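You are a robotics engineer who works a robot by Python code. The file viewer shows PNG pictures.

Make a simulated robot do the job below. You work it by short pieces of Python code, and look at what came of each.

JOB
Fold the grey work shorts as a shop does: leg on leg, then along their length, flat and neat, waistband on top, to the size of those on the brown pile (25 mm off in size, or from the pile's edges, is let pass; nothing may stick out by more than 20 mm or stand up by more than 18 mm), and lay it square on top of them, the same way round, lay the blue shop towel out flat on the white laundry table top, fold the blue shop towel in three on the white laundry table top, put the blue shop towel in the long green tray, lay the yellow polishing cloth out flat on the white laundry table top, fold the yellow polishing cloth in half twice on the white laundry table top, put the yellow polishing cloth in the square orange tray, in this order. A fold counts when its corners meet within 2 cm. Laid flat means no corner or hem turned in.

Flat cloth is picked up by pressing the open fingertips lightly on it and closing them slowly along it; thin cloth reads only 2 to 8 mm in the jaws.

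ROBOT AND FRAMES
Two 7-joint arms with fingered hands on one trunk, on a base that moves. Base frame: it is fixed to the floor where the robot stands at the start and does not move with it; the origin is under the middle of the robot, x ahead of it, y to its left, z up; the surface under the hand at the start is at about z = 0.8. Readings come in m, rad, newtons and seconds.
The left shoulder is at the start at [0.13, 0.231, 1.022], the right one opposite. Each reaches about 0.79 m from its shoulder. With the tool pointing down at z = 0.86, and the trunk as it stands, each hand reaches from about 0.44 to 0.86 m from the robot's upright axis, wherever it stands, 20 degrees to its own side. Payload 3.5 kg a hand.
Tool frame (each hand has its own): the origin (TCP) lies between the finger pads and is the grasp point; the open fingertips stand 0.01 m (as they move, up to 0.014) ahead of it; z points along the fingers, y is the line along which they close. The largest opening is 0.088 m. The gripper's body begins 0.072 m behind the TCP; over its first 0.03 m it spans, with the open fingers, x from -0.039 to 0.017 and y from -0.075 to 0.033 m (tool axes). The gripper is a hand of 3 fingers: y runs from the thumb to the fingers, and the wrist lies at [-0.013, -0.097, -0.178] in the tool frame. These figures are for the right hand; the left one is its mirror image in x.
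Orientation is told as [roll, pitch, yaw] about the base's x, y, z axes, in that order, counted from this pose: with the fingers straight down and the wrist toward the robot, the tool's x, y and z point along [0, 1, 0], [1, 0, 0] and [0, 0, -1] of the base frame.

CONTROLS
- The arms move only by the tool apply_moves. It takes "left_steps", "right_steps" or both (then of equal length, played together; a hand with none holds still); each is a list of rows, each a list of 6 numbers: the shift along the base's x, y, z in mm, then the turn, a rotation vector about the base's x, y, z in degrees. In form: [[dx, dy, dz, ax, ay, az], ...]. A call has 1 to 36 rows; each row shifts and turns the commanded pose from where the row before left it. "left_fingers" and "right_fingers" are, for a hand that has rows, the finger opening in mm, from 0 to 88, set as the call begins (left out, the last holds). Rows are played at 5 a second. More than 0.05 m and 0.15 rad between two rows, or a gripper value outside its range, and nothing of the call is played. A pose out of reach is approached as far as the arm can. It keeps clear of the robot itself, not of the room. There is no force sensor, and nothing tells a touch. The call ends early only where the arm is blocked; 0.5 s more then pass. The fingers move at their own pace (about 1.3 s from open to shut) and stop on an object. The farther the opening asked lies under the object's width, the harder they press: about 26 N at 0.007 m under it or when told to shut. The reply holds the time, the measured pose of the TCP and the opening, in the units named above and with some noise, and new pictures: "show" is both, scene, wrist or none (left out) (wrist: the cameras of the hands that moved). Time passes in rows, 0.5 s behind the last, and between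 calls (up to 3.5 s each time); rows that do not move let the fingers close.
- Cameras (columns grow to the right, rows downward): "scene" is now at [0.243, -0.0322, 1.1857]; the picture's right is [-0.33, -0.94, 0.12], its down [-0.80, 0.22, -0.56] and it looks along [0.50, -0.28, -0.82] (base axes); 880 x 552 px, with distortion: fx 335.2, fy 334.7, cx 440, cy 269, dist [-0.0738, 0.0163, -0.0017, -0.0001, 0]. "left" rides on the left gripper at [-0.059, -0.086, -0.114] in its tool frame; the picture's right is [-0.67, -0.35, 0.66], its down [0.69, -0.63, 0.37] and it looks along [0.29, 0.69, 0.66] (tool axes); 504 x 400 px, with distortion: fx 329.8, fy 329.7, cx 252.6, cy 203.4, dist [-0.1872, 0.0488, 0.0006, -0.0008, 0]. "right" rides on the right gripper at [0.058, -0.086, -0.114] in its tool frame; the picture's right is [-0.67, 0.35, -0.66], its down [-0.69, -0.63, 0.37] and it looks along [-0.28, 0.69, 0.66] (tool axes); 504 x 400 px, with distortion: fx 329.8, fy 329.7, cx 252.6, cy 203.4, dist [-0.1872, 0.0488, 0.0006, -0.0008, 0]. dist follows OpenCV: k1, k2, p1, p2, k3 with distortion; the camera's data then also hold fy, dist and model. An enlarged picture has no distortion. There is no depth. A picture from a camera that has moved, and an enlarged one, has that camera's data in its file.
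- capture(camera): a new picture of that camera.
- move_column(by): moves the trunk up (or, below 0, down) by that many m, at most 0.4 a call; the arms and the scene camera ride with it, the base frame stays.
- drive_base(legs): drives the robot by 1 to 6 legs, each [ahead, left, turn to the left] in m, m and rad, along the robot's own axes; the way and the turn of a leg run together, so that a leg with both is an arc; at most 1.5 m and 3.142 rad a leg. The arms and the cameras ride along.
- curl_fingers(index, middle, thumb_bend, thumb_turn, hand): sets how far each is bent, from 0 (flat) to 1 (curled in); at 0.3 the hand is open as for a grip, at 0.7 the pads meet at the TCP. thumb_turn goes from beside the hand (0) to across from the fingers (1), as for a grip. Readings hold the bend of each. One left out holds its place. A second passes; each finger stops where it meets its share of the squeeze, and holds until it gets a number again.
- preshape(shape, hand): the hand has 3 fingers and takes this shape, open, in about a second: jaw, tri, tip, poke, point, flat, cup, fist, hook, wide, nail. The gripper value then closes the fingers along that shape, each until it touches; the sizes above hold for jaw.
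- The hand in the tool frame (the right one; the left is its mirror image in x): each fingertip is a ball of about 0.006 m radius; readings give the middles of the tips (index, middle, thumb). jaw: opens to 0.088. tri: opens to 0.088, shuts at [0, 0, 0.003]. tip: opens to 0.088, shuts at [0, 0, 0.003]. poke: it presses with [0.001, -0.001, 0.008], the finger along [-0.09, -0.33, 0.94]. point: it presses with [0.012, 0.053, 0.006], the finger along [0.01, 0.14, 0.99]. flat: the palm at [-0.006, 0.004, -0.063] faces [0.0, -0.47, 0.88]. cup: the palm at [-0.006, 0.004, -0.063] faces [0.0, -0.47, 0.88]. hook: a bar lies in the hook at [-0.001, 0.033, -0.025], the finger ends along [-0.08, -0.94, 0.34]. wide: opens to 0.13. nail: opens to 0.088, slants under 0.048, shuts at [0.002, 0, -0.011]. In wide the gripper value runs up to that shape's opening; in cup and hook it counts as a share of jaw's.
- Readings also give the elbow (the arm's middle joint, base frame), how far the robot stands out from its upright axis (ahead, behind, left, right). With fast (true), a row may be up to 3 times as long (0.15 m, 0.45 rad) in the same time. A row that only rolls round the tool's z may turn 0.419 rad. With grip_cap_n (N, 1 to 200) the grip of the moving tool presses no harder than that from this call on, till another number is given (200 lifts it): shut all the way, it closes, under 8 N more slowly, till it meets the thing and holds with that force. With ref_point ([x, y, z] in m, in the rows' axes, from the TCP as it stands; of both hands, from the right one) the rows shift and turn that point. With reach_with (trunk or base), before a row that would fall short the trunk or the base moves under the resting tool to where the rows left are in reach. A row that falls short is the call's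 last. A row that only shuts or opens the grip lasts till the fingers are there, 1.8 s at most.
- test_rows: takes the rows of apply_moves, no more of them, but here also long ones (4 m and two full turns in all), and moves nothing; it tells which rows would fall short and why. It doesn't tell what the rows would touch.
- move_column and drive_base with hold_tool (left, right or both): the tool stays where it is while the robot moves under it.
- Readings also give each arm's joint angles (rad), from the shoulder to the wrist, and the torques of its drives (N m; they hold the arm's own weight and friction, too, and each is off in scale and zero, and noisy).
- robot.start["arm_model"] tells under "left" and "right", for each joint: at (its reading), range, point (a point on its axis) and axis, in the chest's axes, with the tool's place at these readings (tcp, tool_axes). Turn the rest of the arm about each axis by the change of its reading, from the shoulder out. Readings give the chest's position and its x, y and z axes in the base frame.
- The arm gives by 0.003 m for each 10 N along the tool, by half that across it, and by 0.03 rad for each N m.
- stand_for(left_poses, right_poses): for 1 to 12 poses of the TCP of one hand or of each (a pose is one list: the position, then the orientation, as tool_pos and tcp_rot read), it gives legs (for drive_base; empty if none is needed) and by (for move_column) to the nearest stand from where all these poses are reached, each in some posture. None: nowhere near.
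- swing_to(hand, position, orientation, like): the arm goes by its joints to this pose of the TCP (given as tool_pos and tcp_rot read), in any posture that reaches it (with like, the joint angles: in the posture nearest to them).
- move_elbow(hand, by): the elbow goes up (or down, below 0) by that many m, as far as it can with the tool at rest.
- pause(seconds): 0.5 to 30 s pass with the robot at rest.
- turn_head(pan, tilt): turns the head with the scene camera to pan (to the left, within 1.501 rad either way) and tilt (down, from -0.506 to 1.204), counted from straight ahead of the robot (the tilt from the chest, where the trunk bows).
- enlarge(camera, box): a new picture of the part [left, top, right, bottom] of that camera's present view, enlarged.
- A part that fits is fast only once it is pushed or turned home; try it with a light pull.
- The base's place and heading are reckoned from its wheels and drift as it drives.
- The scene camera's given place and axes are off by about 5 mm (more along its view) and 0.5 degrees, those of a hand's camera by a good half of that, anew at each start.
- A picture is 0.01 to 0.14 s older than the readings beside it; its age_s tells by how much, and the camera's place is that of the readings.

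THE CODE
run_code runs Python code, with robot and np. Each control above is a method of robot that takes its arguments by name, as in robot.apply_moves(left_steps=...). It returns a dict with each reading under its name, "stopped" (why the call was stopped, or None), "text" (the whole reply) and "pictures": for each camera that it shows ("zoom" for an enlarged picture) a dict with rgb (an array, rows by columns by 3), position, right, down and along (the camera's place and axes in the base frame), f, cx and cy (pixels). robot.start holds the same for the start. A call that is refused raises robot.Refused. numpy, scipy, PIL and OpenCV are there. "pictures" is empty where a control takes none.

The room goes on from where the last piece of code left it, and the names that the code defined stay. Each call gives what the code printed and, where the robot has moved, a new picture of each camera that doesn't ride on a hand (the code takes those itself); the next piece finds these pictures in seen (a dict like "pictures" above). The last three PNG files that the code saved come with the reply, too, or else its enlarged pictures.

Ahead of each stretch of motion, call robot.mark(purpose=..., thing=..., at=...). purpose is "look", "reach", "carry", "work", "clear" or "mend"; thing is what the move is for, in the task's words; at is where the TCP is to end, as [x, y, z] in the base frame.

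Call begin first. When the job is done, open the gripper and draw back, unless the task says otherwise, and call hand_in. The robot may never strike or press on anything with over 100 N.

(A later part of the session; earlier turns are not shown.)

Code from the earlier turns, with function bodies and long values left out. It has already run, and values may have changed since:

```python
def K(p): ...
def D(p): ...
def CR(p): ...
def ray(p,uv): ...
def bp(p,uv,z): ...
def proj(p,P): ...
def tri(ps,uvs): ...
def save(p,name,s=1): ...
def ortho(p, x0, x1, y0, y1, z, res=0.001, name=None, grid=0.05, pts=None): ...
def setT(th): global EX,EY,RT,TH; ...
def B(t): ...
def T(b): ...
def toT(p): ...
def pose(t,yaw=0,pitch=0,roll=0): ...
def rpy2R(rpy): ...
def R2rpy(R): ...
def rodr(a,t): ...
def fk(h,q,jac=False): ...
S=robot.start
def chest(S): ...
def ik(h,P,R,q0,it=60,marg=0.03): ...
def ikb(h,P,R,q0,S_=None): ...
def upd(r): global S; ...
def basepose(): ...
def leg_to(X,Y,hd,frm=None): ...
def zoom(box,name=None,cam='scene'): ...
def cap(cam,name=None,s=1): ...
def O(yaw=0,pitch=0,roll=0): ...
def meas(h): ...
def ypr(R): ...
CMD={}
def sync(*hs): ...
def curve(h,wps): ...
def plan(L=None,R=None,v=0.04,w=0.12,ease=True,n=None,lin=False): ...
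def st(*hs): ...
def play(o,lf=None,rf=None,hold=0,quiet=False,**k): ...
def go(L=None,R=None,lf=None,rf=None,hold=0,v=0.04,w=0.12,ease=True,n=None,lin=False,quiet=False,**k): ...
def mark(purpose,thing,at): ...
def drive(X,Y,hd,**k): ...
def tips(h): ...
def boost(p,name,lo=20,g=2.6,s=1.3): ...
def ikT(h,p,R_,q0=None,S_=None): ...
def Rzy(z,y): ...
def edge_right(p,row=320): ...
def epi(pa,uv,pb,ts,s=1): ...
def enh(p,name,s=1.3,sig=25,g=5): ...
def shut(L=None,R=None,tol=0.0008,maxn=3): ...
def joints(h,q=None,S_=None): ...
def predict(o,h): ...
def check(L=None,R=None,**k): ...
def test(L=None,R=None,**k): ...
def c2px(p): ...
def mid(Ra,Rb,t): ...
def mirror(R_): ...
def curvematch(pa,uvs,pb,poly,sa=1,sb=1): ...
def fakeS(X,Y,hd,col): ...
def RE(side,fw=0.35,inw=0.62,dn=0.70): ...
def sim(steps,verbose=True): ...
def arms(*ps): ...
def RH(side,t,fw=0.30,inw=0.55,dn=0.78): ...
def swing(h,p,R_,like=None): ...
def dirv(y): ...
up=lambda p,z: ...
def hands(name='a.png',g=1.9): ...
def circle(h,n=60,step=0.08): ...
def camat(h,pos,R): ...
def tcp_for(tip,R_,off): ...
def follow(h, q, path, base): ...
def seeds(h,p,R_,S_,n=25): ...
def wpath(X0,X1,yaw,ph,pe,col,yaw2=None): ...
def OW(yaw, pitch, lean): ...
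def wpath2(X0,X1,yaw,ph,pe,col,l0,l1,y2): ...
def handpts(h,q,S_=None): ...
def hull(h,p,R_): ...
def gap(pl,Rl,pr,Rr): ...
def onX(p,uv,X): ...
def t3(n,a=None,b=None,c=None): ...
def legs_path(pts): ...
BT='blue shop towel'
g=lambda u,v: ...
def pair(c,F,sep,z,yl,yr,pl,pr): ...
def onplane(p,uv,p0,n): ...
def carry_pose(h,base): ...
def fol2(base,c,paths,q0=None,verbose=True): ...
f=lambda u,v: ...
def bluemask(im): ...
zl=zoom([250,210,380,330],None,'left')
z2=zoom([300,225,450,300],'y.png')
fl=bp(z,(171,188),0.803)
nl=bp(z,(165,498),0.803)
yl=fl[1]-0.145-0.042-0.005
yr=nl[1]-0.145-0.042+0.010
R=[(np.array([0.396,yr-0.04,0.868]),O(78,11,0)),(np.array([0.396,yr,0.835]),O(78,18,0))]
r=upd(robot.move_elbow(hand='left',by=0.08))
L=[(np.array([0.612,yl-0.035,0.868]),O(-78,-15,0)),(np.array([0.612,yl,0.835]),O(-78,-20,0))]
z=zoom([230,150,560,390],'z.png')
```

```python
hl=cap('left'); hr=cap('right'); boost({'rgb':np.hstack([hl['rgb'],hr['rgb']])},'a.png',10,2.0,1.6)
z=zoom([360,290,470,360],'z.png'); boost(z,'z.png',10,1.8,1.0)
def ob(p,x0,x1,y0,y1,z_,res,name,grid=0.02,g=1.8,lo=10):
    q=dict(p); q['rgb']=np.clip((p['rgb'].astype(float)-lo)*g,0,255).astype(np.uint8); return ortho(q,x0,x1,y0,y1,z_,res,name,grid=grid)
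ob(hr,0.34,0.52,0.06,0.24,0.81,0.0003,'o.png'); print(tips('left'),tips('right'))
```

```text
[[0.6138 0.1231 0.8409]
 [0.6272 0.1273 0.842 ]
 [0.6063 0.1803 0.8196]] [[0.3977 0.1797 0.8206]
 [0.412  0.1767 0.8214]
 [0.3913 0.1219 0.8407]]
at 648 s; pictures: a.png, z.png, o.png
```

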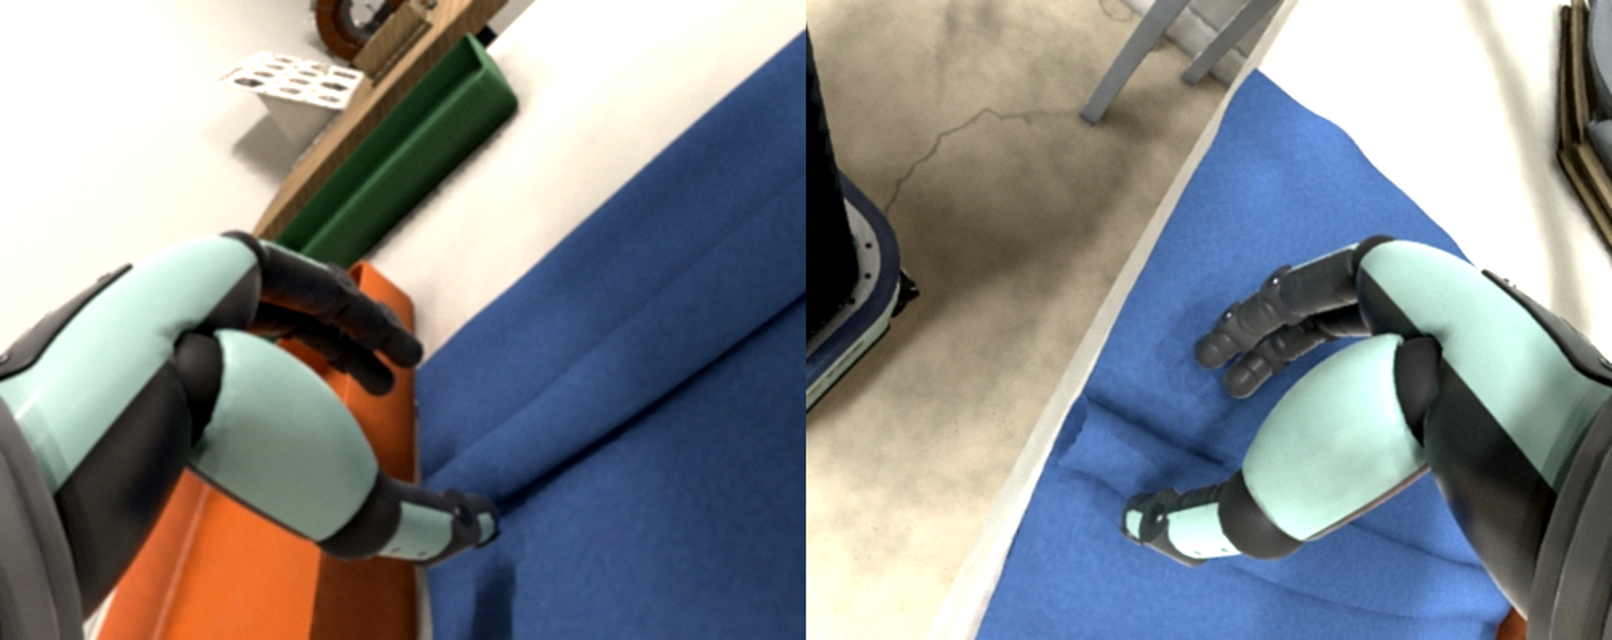

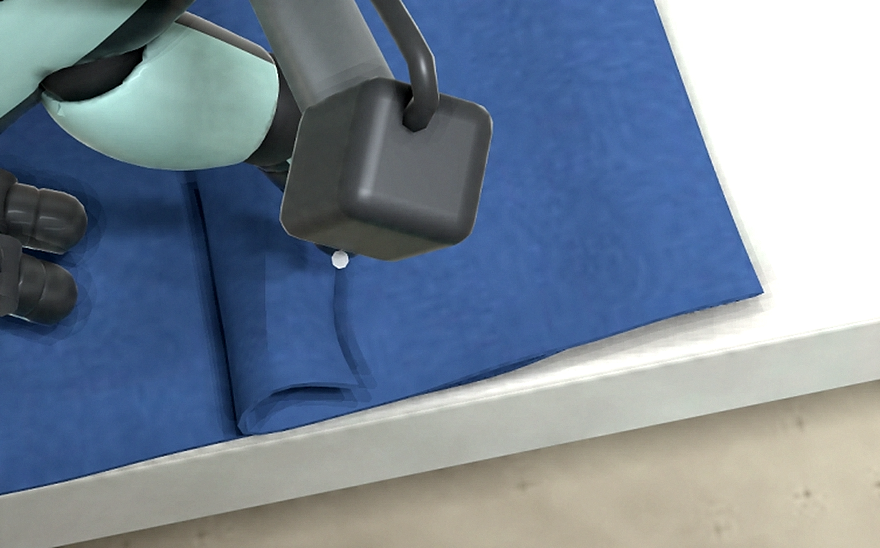

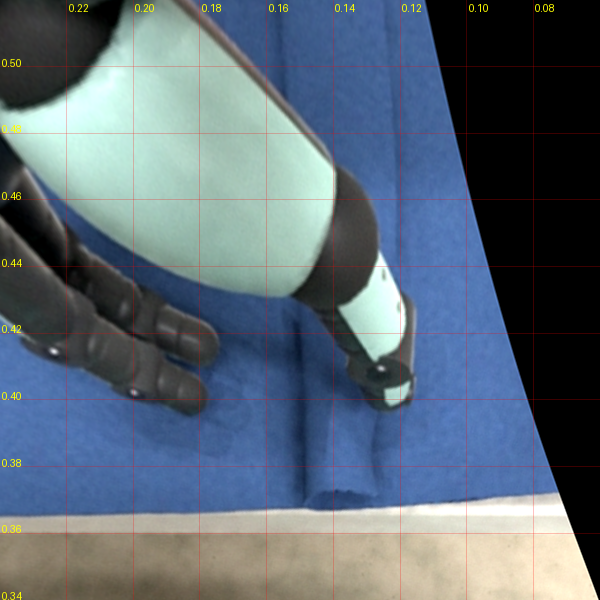

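```python
for uv in [(430,478),(600,345),(806,180),(500,505),(650,400),(806,295)]: print(uv,bp(hl,(uv[0]/1.6,uv[1]/1.6),0.808).round(3))
print(S['left_fingertips'],S['right_fingertips'])
Rl=O(-80,8,0); Rr=O(80,-8,0)
offl=np.mean(S['left_fingertips'][:2],0); offr=np.array(S['right_fingertips'][2])
TL=lambda y,z_,x=0.59:(np.array([x,y,z_])-Rl@offl,Rl); TR=lambda y,z_,x=0.418:(np.array([x,y,z_])-Rr@offr,Rr)
mark('mend',BT,TL(0.185,0.814)[0])
L=[TL(0.108,0.834),TL(0.108,0.8155)]; R=[TR(0.106,0.834),TR(0.106,0.8155)]
if check(L,R,v=0.012):
    go(L=L,R=R,v=0.012); print(tips('left'),tips('right'))
hands('a.png',1.8)
```

```text
(430, 478) [0.638 0.145 0.808]
(600, 345) [0.566 0.135 0.808]
(806, 180) [0.492 0.129 0.808]
(500, 505) [0.61  0.17  0.808]
(650, 400) [0.558 0.164 0.808]
(806, 295) [0.514 0.163 0.808]
[[-0.0048, 0.0301, 0.0038], [0.0092, 0.0294, 0.0023], [0.0002, -0.0311, 0.004]] [[0.0051, 0.0302, 0.0031], [-0.0095, 0.03, 0.0023], [-0.0006, -0.031, 0.0019]]
left model ok True min elbow [0.378 0.497 0.98 ] min wrist z 0.94 q_end [ 1.4   0.84 -1.16  1.41  1.93 -1.2  -0.07]
right model ok True min elbow [ 0.315 -0.187  1.163] min wrist z 0.945 q_end [ 1.98  0.61 -2.01  1.78 -0.61  0.17  2.15]
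7 rows: every row is in reach
left at [0.5847 0.1349 0.8205] ypr [-79.6   7.9  -0.3] err [ 1.9 -1.3 -2.2] w 0.0479 q [ 1.39  0.84 -1.14  1.42  1.92 -1.21 -0.06]
right at [0.4249 0.135  0.8205] ypr [79.9 -7.7  0.1] err [ 2.2 -1.1 -1.2] w 0.0475 q [ 2.    0.61 -2.02  1.8  -0.58  0.16  2.15]
[[0.5852 0.1052 0.8126]
 [0.5989 0.1082 0.8141]
 [0.5792 0.1657 0.8208]] [[0.425  0.1661 0.8207]
 [0.4395 0.1629 0.8222]
 [0.4201 0.1049 0.8144]]
at 650 s; pictures: scene, a.png
```

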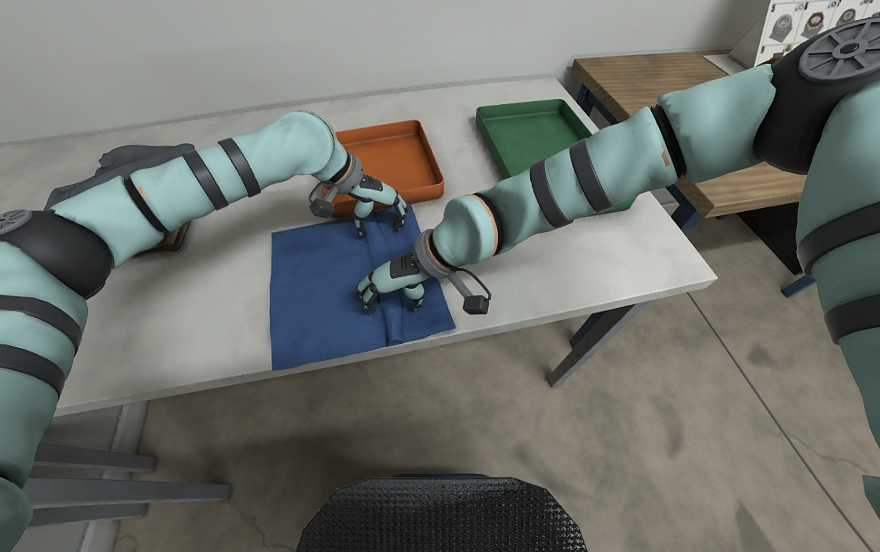

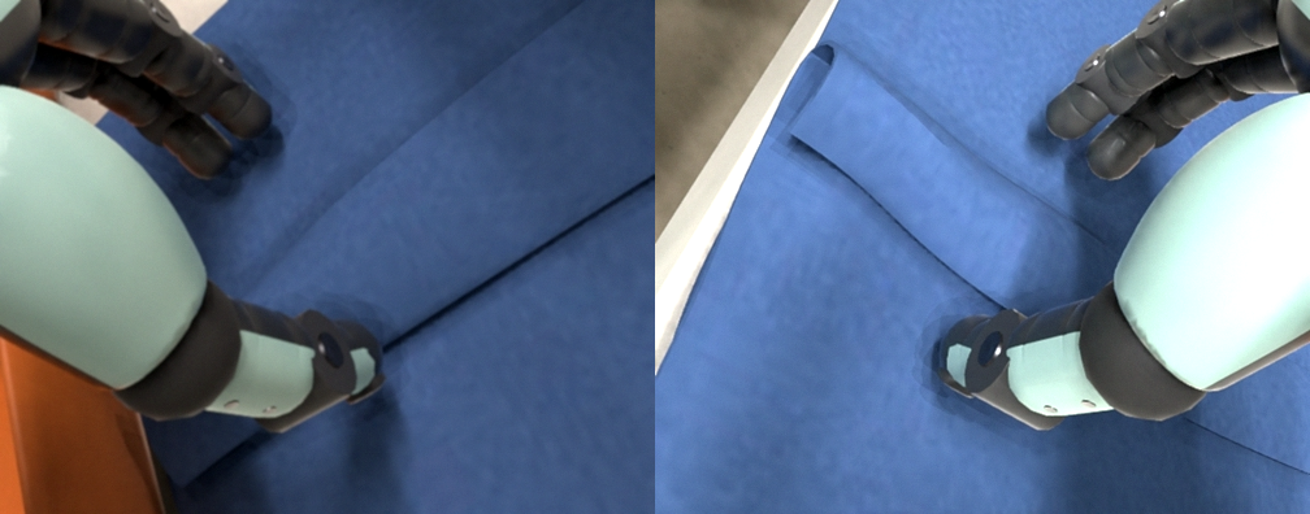

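```python
L=[TL(0.12,0.817),TL(0.16,0.817),TL(0.195,0.819),TL(0.215,0.85)]; R=[TR(0.118,0.816),TR(0.15,0.816),TR(0.182,0.818),TR(0.20,0.85)]
if check(L,R,v=0.014):
    go(L=L,R=R,v=[0.012,0.014,0.014,0.025])
hands('a.png',1.6)
p=cap('scene'); z=zoom([250,190,490,380],'z.png'); boost(z,'z.png',10,1.6,1.0)
```

```text
left model ok True min elbow [0.418 0.442 1.037] min wrist z 0.964 q_end [ 1.31  1.13 -1.06  1.56  2.1  -1.27 -0.2 ]
right model ok True min elbow [ 0.315 -0.186  1.164] min wrist z 0.946 q_end [ 2.15  0.36 -1.99  1.65 -0.48  0.15  2.29]
10 rows: every row is in reach
left at [0.5843 0.2425 0.8562] ypr [-79.7   7.8  -0.4] err [ 1.5 -0.7 -1. ] w 0.0479 q [ 1.32  1.14 -1.07  1.58  2.1  -1.26 -0.19]
right at [0.4247 0.2283 0.8553] ypr [79.9 -7.7  0.2] err [ 2.  -1.7 -0.9] w 0.0475 q [ 2.17  0.36 -2.    1.67 -0.44  0.14  2.27]
at 652 s; pictures: scene, a.png, z.png
```

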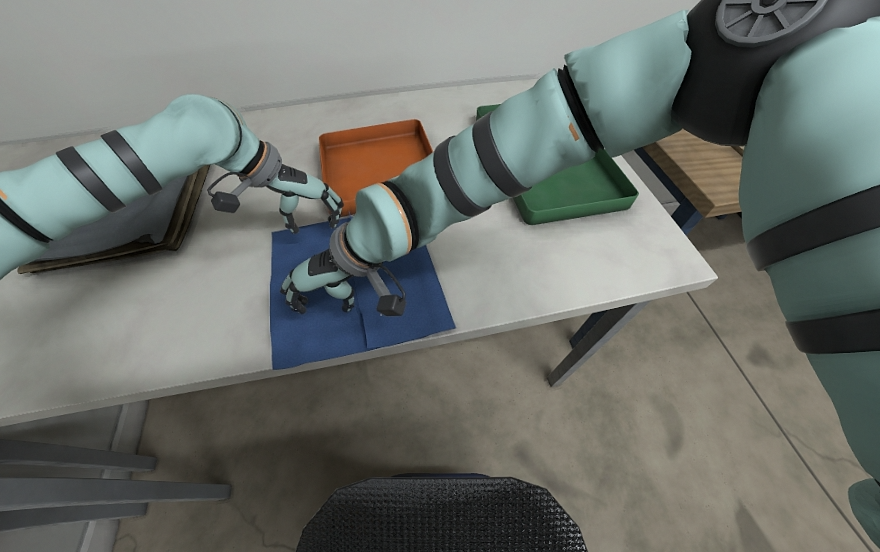

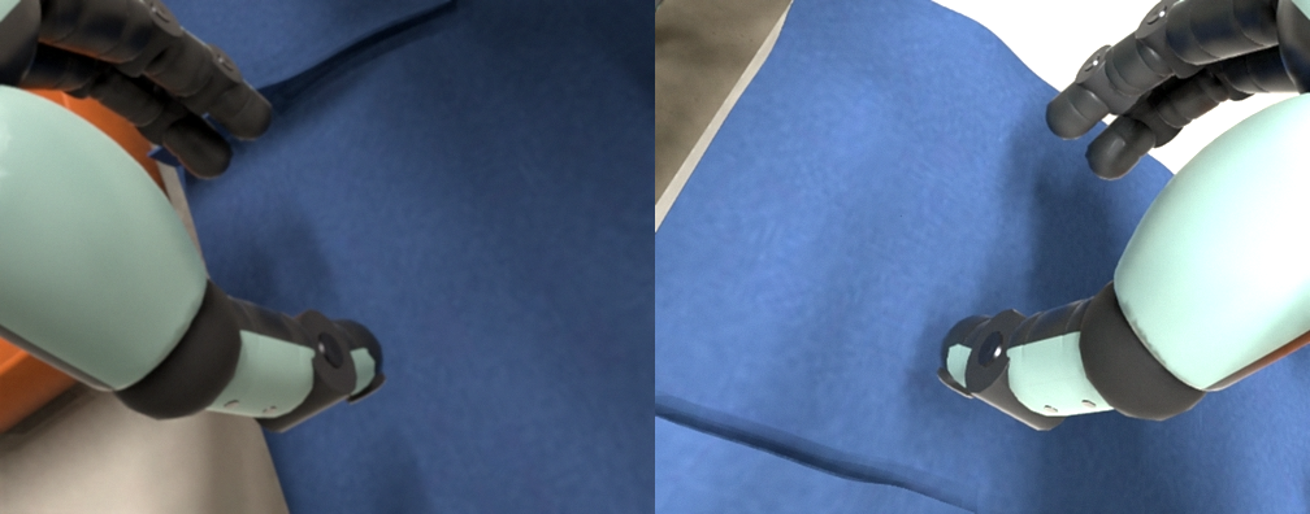

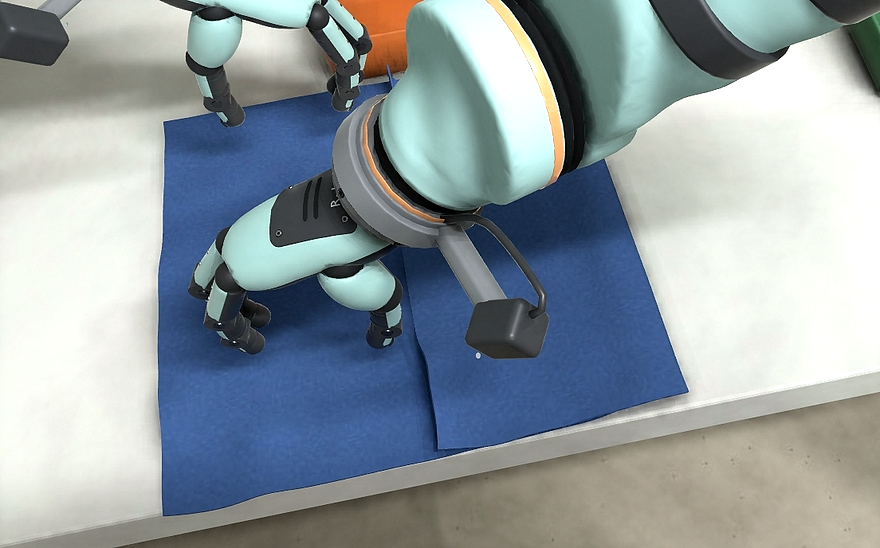

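```python
hl=cap('left'); zl=zoom([170,120,330,280],None,'left'); boost({'rgb':np.hstack([hl['rgb'],zl['rgb']])},'a.png',5,2.2,1.6)
z2=zoom([330,195,390,235],'z.png'); boost(z2,'z.png',5,2.0,1.0)
print(bp(z,(437,450),0.807),bp(z,(405,260),0.807),bp(z,(689,392),0.807),bp(z,(163,516),0.803),bp(z,(164,122),0.803))
```

```text
Traceback (most recent call last):
  File "code284", line 1, in <module>
    hl=cap('left'); zl=zoom([170,120,330,280],None,'left'); boost({'rgb':np.hstack([hl['rgb'],zl['rgb']])},'a.png',5,2.2,1.6)
                                                                         ~~~~~~~~~^^^^^^^^^^^^^^^^^^^^^^^
ValueError: all the input array dimensions except for the concatenation axis must match exactly, but along dimension 0, the array at index 0 has size 400 and the array at index 1 has size 396
at 652 s; pictures: 1038_zoom.png
```

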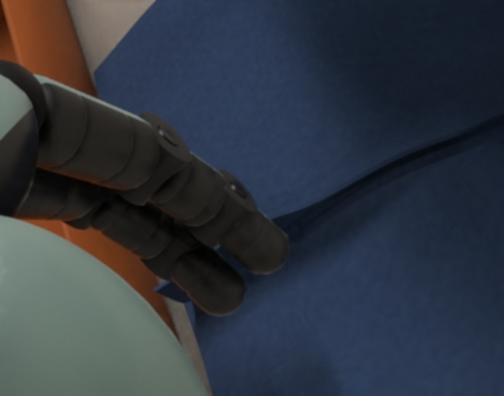

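```python
boost(hl,'a.png',5,2.2,1.7)
z2=zoom([330,195,390,235],'z.png'); boost(z2,'z.png',5,2.0,1.0)
print(bp(z,(437,450),0.807),bp(z,(405,260),0.807),bp(z,(689,392),0.807),bp(z,(163,516),0.803),bp(z,(164,122),0.803))
print(tri([zl,z],[(155,289),(388,66)]))
for uv in [(95,72),(158,0),(290,222),(400,160),(500,115)]: print(uv,bp(zl,uv,0.808).round(3))
```

```text
[0.3683 0.181  0.807 ] [0.4888 0.1892 0.807 ] [0.3727 0.0457 0.807 ] [0.364  0.3188 0.803 ] [0.6322 0.3372 0.803 ]
(array([0.6347, 0.1873, 0.8219]), [3.7817815230453222, 1.6308637554155827])
(95, 72) [0.646 0.08  0.808]
(158, 0) [0.61  0.075 0.808]
(290, 222) [0.595 0.186 0.808]
(400, 160) [0.56  0.19  0.808]
(500, 115) [0.533 0.196 0.808]
at 652 s; pictures: a.png, z.png
```

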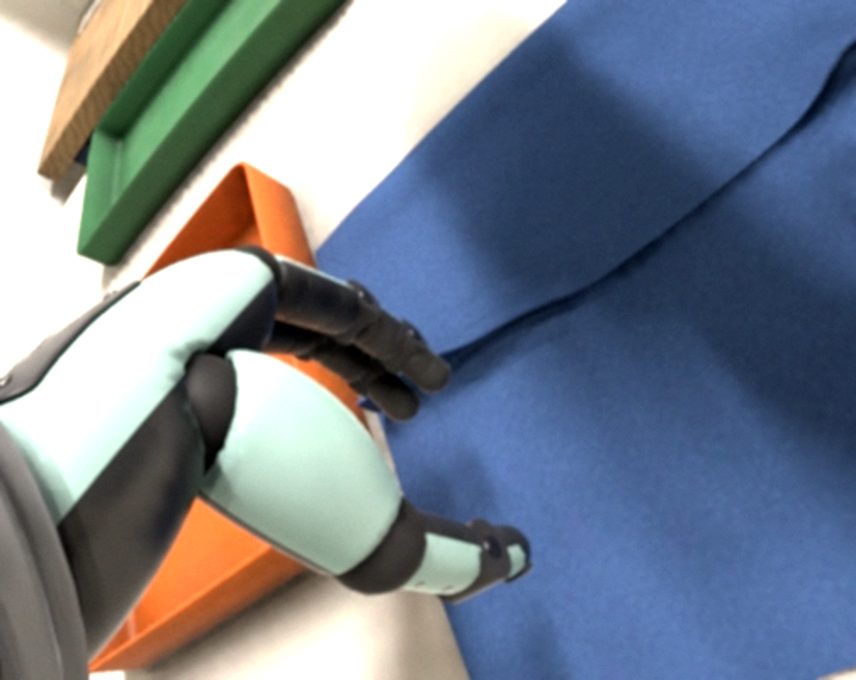

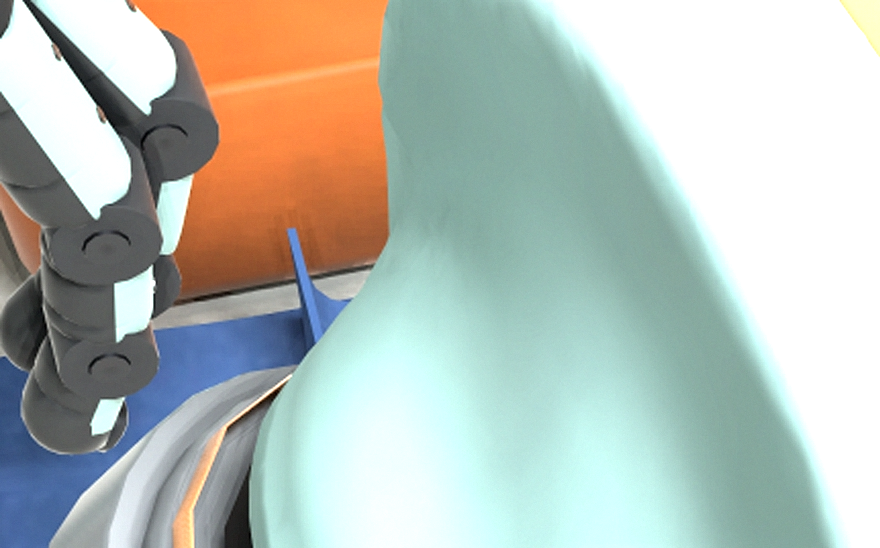

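```python
pl=np.array([0.603,0.315,0.8075]); Rl2=O(-80,-3,0); pr=np.array([0.392,0.299,0.8075]); Rr2=O(80,1,0)
L=[TL(0.168,0.846,0.611),TL(0.16,0.824,0.613),TL(0.18,0.818,0.613),TL(0.208,0.816,0.613),TL(0.235,0.845,0.605),(up(pl,0.862),Rl2)]
cr=CMD['right']
R=[cr,cr,cr,cr,(np.array([0.41,0.26,0.862]),O(80,-4,0)),(up(pr,0.862),Rr2)]
vv=[0.025,0.012,0.012,0.012,0.025,0.03]
print(check(L+[(pl,Rl2)],R+[(pr,Rr2)],v=0.02))
if check(L,R,v=vv):
    go(L=L,R=R,v=vv)
hl=cap('left'); hr=cap('right'); boost({'rgb':np.hstack([hl['rgb'],hr['rgb']])},'a.png',5,1.6,1.5)
a=ob(hl,0.52,0.68,0.14,0.38,0.803,0.0004,'o.png'); b=ob(hr,0.33,0.47,0.24,0.38,0.803,0.0003,'o2.png',g=1.2)
```

```text
left model ok True min elbow [0.351 0.563 1.026] min wrist z 0.938 q_end [ 1.04  1.2  -0.91  1.42  2.29 -1.14 -0.69]
right model ok True min elbow [0.305 0.014 1.186] min wrist z 0.943 q_end [ 2.28 -0.01 -2.1   1.45 -0.35  0.16  2.43]
15 rows: every row is in reach
True
left model ok True min elbow [0.403 0.488 1.041] min wrist z 0.965 q_end [ 1.12  1.27 -0.89  1.47  2.35 -1.22 -0.59]
right model ok True min elbow [ 0.323 -0.099  1.194] min wrist z 0.98 q_end [ 2.39  0.07 -2.05  1.51 -0.34  0.24  2.43]
13 rows: every row is in reach
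left at [0.6041 0.3136 0.8607] ypr [-79.7  -3.3  -0.2] err [ 1.1 -1.4 -1.3] w 0.0479 q [ 1.11  1.28 -0.88  1.49  2.34 -1.21 -0.58]
right at [0.3927 0.2981 0.8612] ypr [79.7  1.2  0.1] err [ 0.7 -0.9 -0.8] w 0.0475 q [ 1.51  0.08 -1.11  1.52 -2.33  1.34  2.81]
at 656 s; pictures: scene, a.png, o.png, o2.png
```

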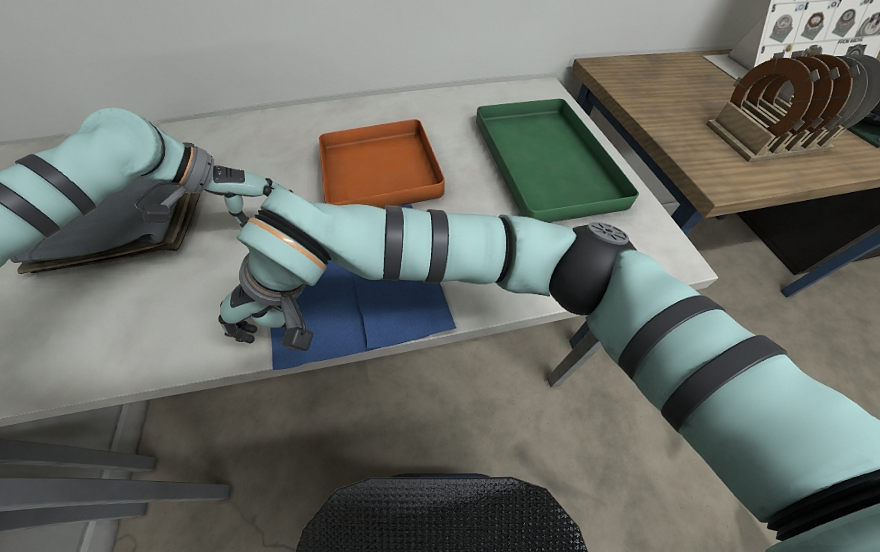

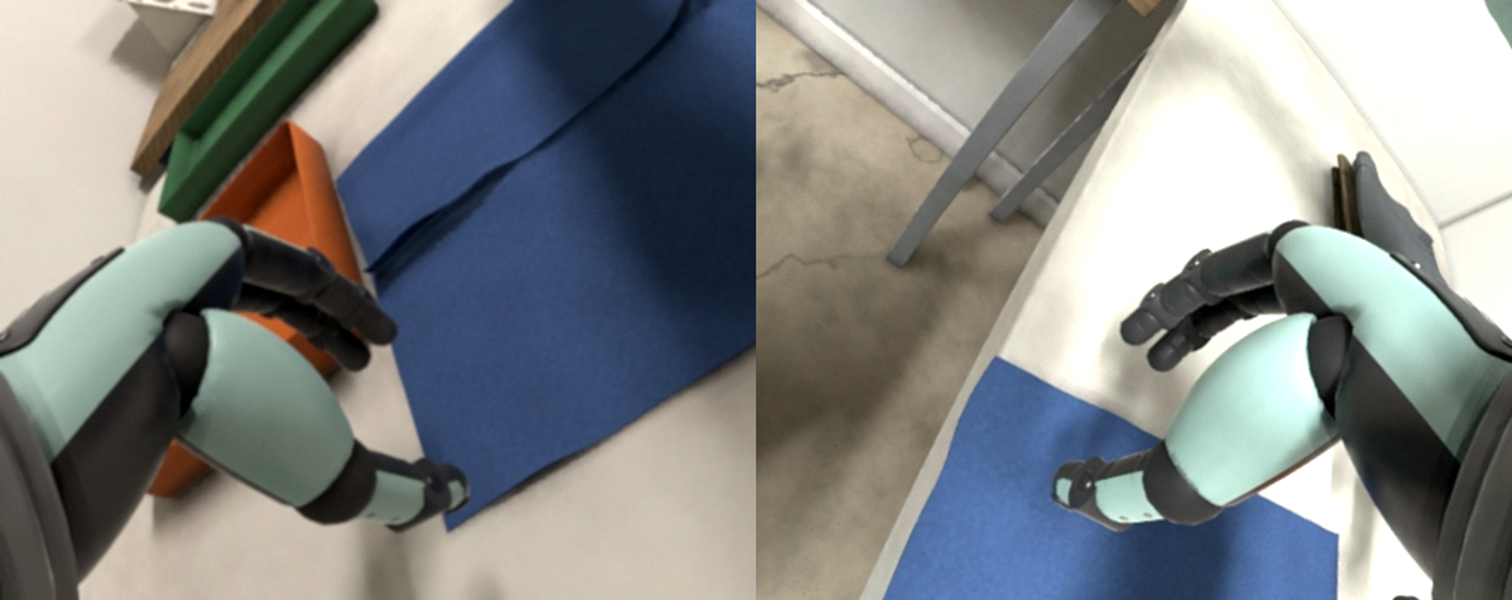

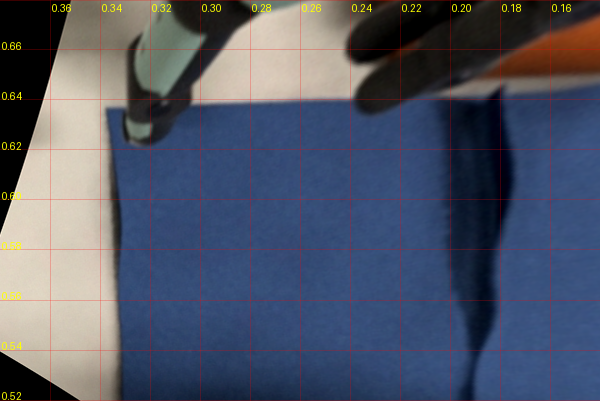

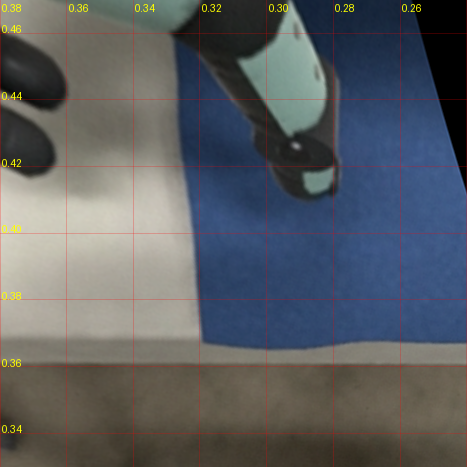

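```python
p=cap('scene'); z2=zoom([385,190,435,222],'z.png')
zl=zoom([200,90,330,220],None,'left'); boost(zl,'a.png',5,2.0,1.7)
for uv in [(337,180),(420,98),(510,0)]: print(uv,bp(hl,(uv[0]/1.5,uv[1]/1.5),0.806).round(3),bp(hl,(uv[0]/1.5,uv[1]/1.5),0.812).round(3))
print(tri([hl,p],[(337/1.5,180/1.5),(411.5,205)]))
for uv in [(455,328),(440,283)]: print(bp(p,uv,0.806).round(3))
```

```text
(337, 180) [0.648 0.08  0.806] [0.643 0.092 0.812]
(420, 98) [0.564 0.076 0.806] [0.563 0.087 0.812]
(510, 0) [0.475 0.057 0.806] [0.477 0.07  0.812]
(array([0.651 , 0.0692, 0.7993]), [0.883487513280274, 0.5176427829059067])
[0.373 0.048 0.806]
[0.457 0.053 0.806]
at 656 s; pictures: z.png, a.png
```

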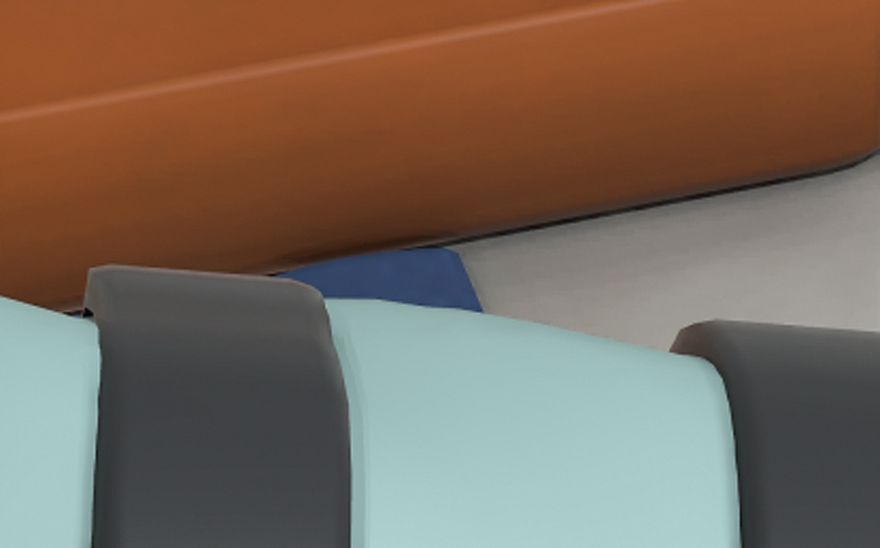

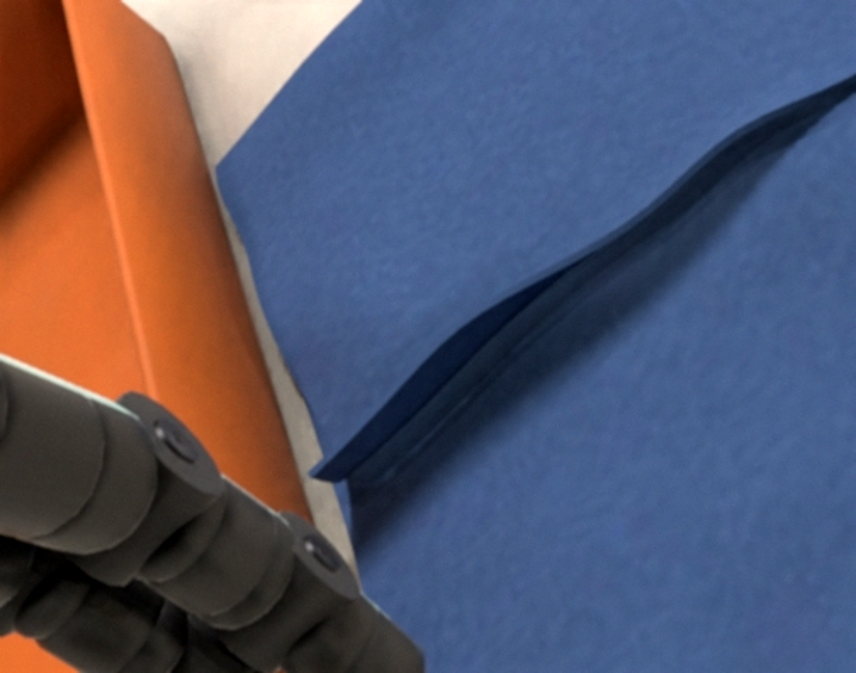

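```python
mark('mend',BT,TL(0.197,0.81,0.611)[0])
L=[TL(0.19,0.85,0.609),TL(0.172,0.828,0.611),TL(0.186,0.818,0.612),TL(0.195,0.8105,0.612)]
if check(L,None,v=0.02):
    go(L=L,v=[0.035,0.018,0.01,0.008],hold=1); print(tips('left'))
    pl=np.array([0.606,0.314,0.8075]); pr=np.array([0.392,0.2995,0.8075])
    mark('reach',BT,pl)
    go(L=[TL(0.197,0.832,0.612),(np.array([0.606,0.285,0.85]),O(-80,0,0)),(up(pl,0.835),Rl2)],v=[0.02,0.035,0.025])
hl=cap('left'); zl=zoom([200,40,380,220],None,'left'); boost(zl,'a.png',5,2.0,1.7)
```

```text
left model ok True min elbow [0.4   0.494 1.038] min wrist z 0.959 q_end [ 1.3   1.   -1.09  1.4   2.05 -1.23 -0.27]
9 rows: every row is in reach
left at [0.6067 0.2218 0.8167] ypr [-79.7   7.7  -0.2] err [ 1.9 -1.4 -1. ] w 0.0473 q [ 1.31  1.01 -1.1   1.41  2.06 -1.22 -0.27]
[[0.6072 0.1921 0.8089]
 [0.6209 0.1951 0.8105]
 [0.6013 0.2527 0.8169]]
left at [0.6088 0.3131 0.8333] ypr [-79.7  -2.9  -0.5] err [ 2.8 -0.9 -1.7] w 0.0473 q [ 1.08  1.23 -0.88  1.43  2.31 -1.2  -0.62]
at 660 s; pictures: scene, a.png
```

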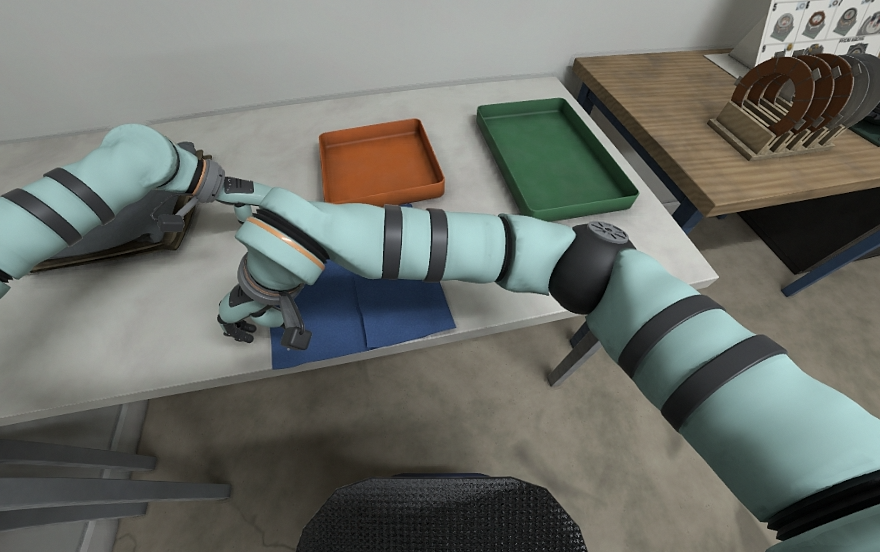

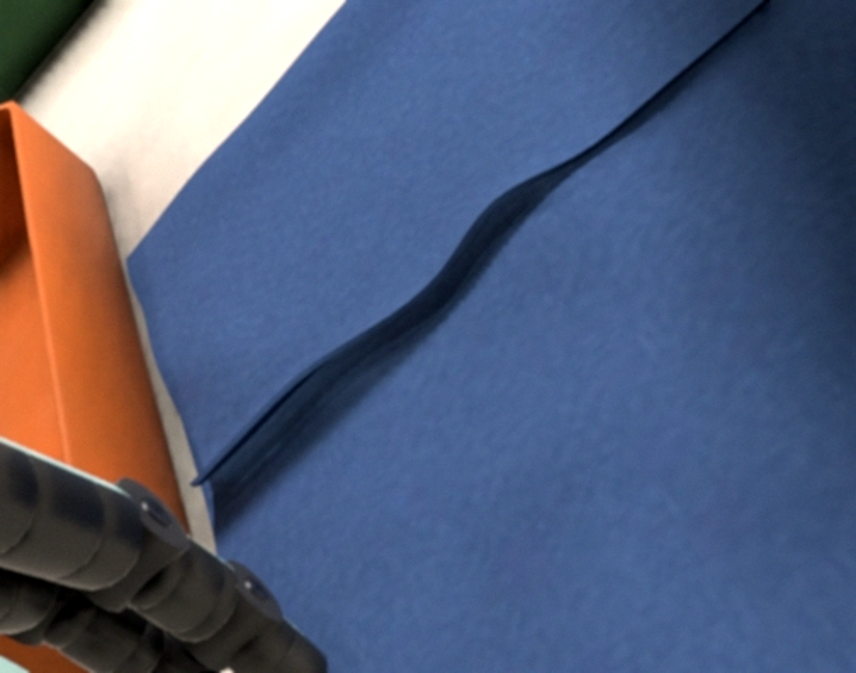

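```python
pl=np.array([0.604,0.3135,0.808]); pr=np.array([0.393,0.3015,0.808])
L=[(up(pl,0.822),Rl2),(pl,Rl2)]; R=[(up(pr,0.824),Rr2),(pr,Rr2)]
if check(L,R,v=[0.02,0.008]):
    go(L=L,R=R,v=[0.02,0.008]); print(tips('left'),tips('right'))
    hands('b.png',1.5)
    shut(L=1,R=1)
    hands('a.png',1.5)
```

```text
left model ok True min elbow [0.351 0.561 1.023] min wrist z 0.938 q_end [ 1.04  1.19 -0.89  1.41  2.28 -1.15 -0.67]
right model ok True min elbow [ 0.308 -0.068  0.968] min wrist z 0.943 q_end [ 1.41  0.05 -1.17  1.44 -2.36  1.24  2.77]
5 rows: every row is in reach
left at [0.6065 0.3115 0.8098] ypr [-79.8  -2.7  -0.2] err [ 2.5 -2.   1.8] w 0.0483 q [ 1.06  1.2  -0.91  1.41  2.29 -1.15 -0.66]
right at [0.392  0.3005 0.8098] ypr [79.9  0.7  0. ] err [-1.  -1.   1.8] w 0.0471 q [ 1.41  0.05 -1.17  1.45 -2.37  1.25  2.79]
[[0.6071 0.2809 0.8074]
 [0.6208 0.2841 0.8089]
 [0.601  0.3428 0.8061]] [[0.3925 0.331  0.8059]
 [0.4066 0.3284 0.8071]
 [0.3871 0.2699 0.8083]]
left at [0.6054 0.3106 0.8091] ypr [-79.8  -2.9  -0.5] err [ 1.4 -2.9  1.1] w 0.0002 q [ 1.05  1.2  -0.91  1.42  2.3  -1.14 -0.66]
right at [0.3939 0.3014 0.8095] ypr [79.9  1.  -0.2] err [ 0.9 -0.1  1.5] w 0.0094 q [ 1.42  0.05 -1.17  1.45 -2.37  1.25  2.78]
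[[[-0.0049, -0.0036, 0.0013], [0.009, -0.0053, 0.0015], [-0.0017, -0.0151, 0.0025]], [[0.0049, 0.0082, 0.0001], [-0.011, -0.0009, 0.0011], [0.0019, -0.0056, -0.0016]]]
at 665 s; pictures: scene, b.png, a.png
```

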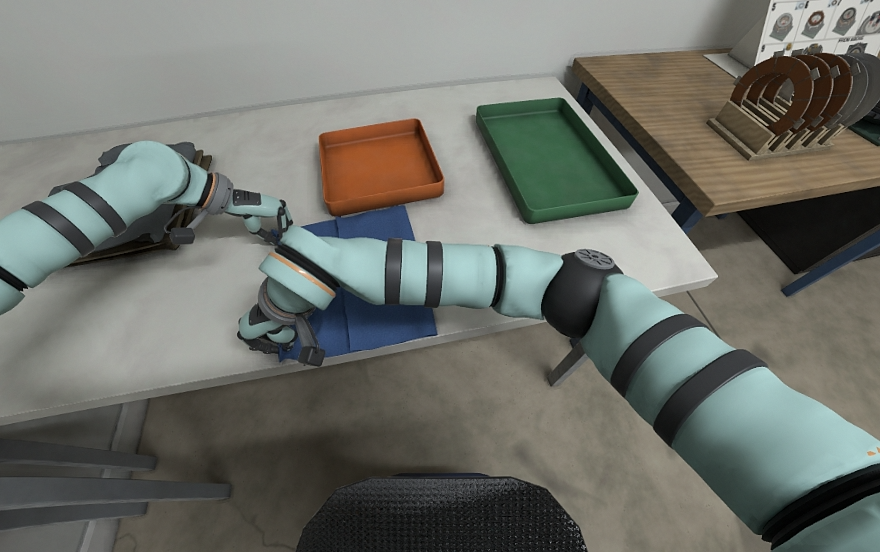

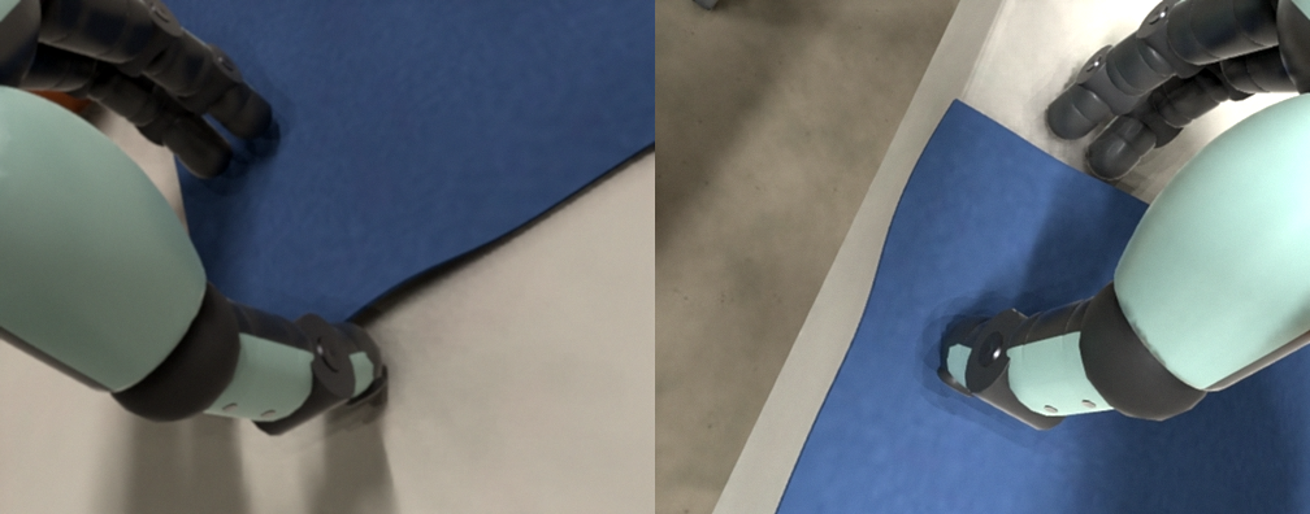

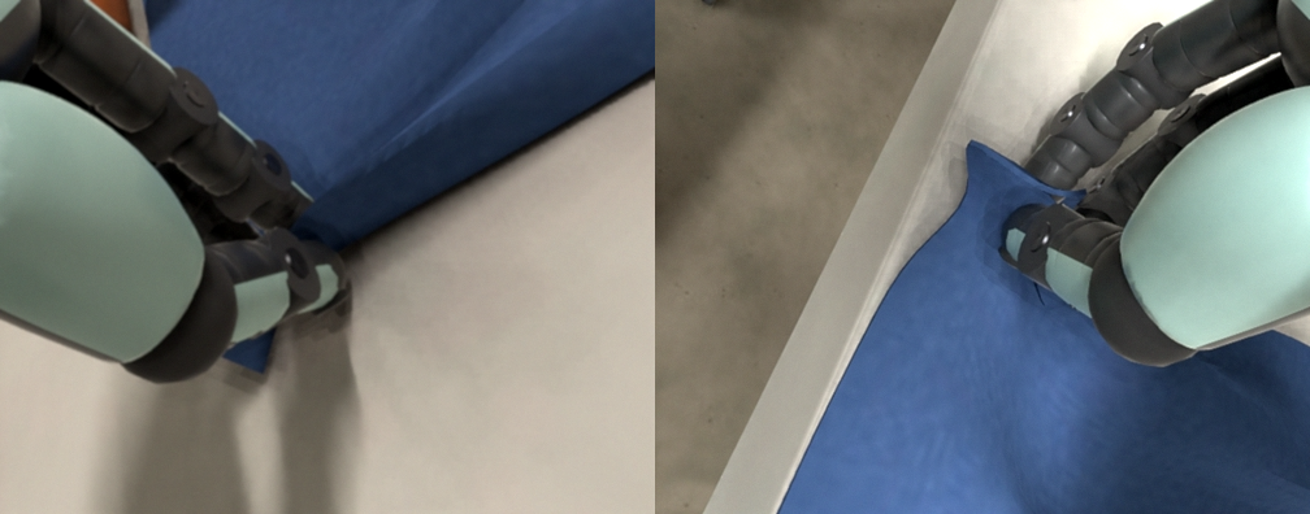

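```python
p=cap('scene'); print(bp(p,(437,335),0.806),bp(p,(404,205),0.806))
mark('work',BT,[0.61,0.12,0.84])
L=[(np.array([0.605,0.305,0.85]),O(-80,-1,0)),(np.array([0.607,0.265,0.885]),O(-80,3,0)),(np.array([0.609,0.215,0.897]),O(-80,6,0))]
R=[(np.array([0.394,0.296,0.85]),O(80,-1,0)),(np.array([0.396,0.255,0.885]),O(80,-4,0)),(np.array([0.398,0.205,0.897]),O(80,-8,0))]
if check(L,R,v=0.02):
    go(L=L,R=R,v=0.02)
hl,hr=hands('a.png',1.5)
p=cap('scene'); z=zoom([230,150,560,390],'z.png'); boost(z,'z.png',0,1.3,1.0); print(tips('left'),tips('right'))
```

```text
[0.3658 0.0761 0.806 ] [0.6432 0.0839 0.806 ]
left model ok True min elbow [0.351 0.561 1.025] min wrist z 0.938 q_end [ 1.44  1.05 -1.07  1.42  2.18 -1.35 -0.2 ]
right model ok True min elbow [ 0.306 -0.067  0.968] min wrist z 0.943 q_end [ 1.35  0.4  -0.97  1.83 -2.23  1.3   2.72]
9 rows: every row is in reach
left at [0.6112 0.2121 0.897 ] ypr [-79.8   5.8  -0.2] err [ 2.2 -2.9  0. ] w 0.0002 q [ 1.44  1.06 -1.07  1.44  2.18 -1.34 -0.19]
right at [0.3991 0.2029 0.8938] ypr [80.4 -7.6  0. ] err [ 1.1 -2.1 -3.2] w 0.0031 q [ 1.35  0.4  -0.97  1.84 -2.24  1.31  2.72]
[[0.6057 0.2149 0.8961]
 [0.6191 0.219  0.896 ]
 [0.6073 0.2251 0.8965]] [[0.3942 0.2111 0.8941]
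 [0.4086 0.2018 0.8903]
 [0.3965 0.1984 0.8926]]
at 670 s; pictures: scene, a.png, z.png
```

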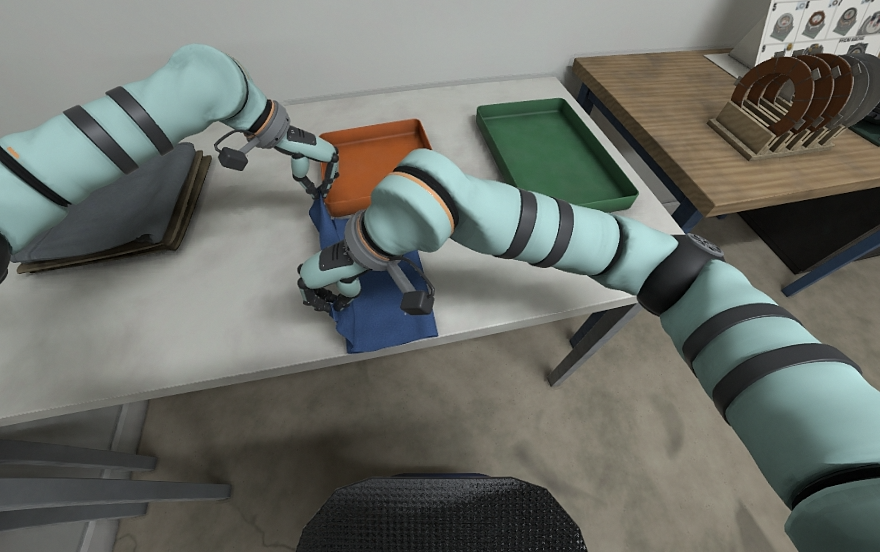

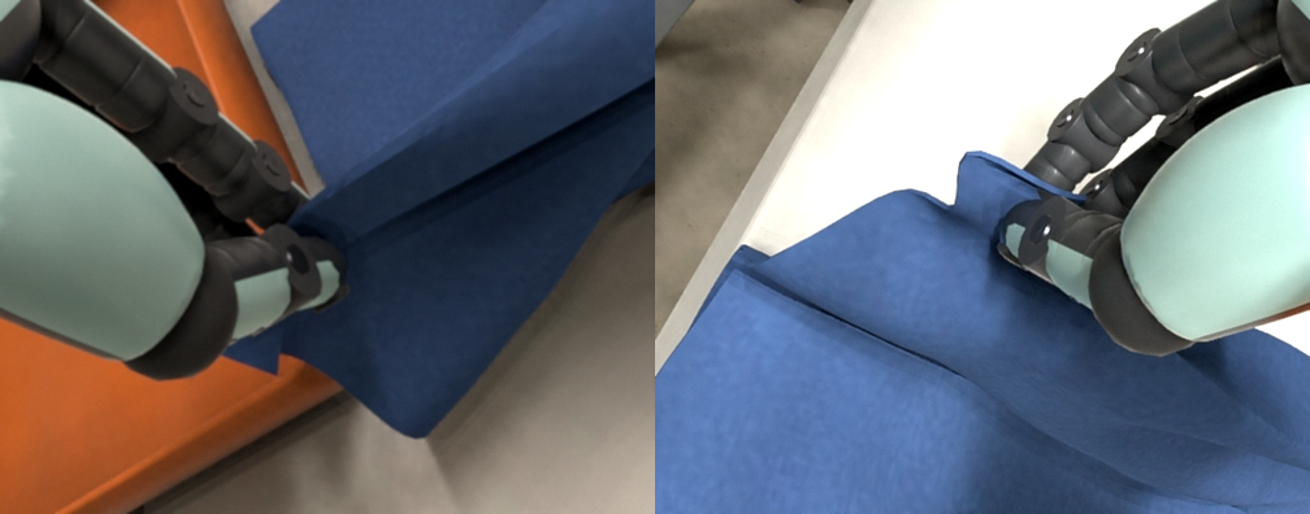

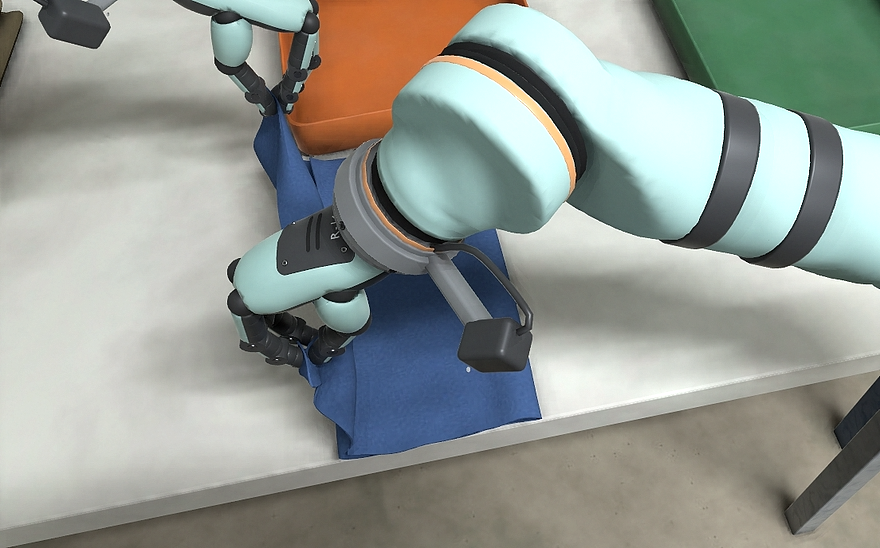

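```python
print(bp(z,(541,418),0.806),bp(z,(497,232),0.806),bp(hl,(252/1.3,35/1.3),0.806))
L=[(np.array([0.610,0.16,0.872]),O(-80,10,0)),(np.array([0.611,0.128,0.84]),O(-80,13,0))]
R=[(np.array([0.398,0.15,0.872]),O(80,-11,0)),(np.array([0.398,0.118,0.84]),O(80,-14,0))]
if check(L,R,v=0.018):
    go(L=L,R=R,v=0.018)
hl,hr=hands('a.png',1.5)
p=cap('scene'); z=zoom([290,170,490,370],'z.png'); boost(z,'z.png',0,1.3,1.0); print(tips('left'),tips('right'))
```

```text
[0.3662 0.0745 0.806 ] [0.5273 0.0764 0.806 ] [0.6455 0.0931 0.806 ]
left model ok True min elbow [0.429 0.403 1.055] min wrist z 0.985 q_end [ 1.51  0.74 -1.2   1.19  2.02 -1.34 -0.1 ]
right model ok True min elbow [ 0.235 -0.256  0.931] min wrist z 0.955 q_end [ 1.05  0.63 -0.89  1.94 -2.09  1.14  2.47]
7 rows: every row is in reach
left at [0.6137 0.1234 0.8389] ypr [-79.8  12.8  -0.3] err [ 2.7 -4.6 -1.1] w 0.0002 q [ 1.51  0.74 -1.18  1.21  2.02 -1.34 -0.08]
right at [0.4006 0.117  0.8384] ypr [ 80.  -14.1  -0.1] err [ 2.6 -1.  -1.6] w 0.0032 q [ 1.05  0.63 -0.88  1.95 -2.11  1.15  2.48]
[[0.6081 0.1263 0.8385]
 [0.6215 0.1304 0.8386]
 [0.6087 0.1363 0.84  ]] [[0.3957 0.1251 0.8395]
 [0.4101 0.1162 0.835 ]
 [0.398  0.1127 0.8367]]
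at 673 s; pictures: scene, a.png, z.png
```

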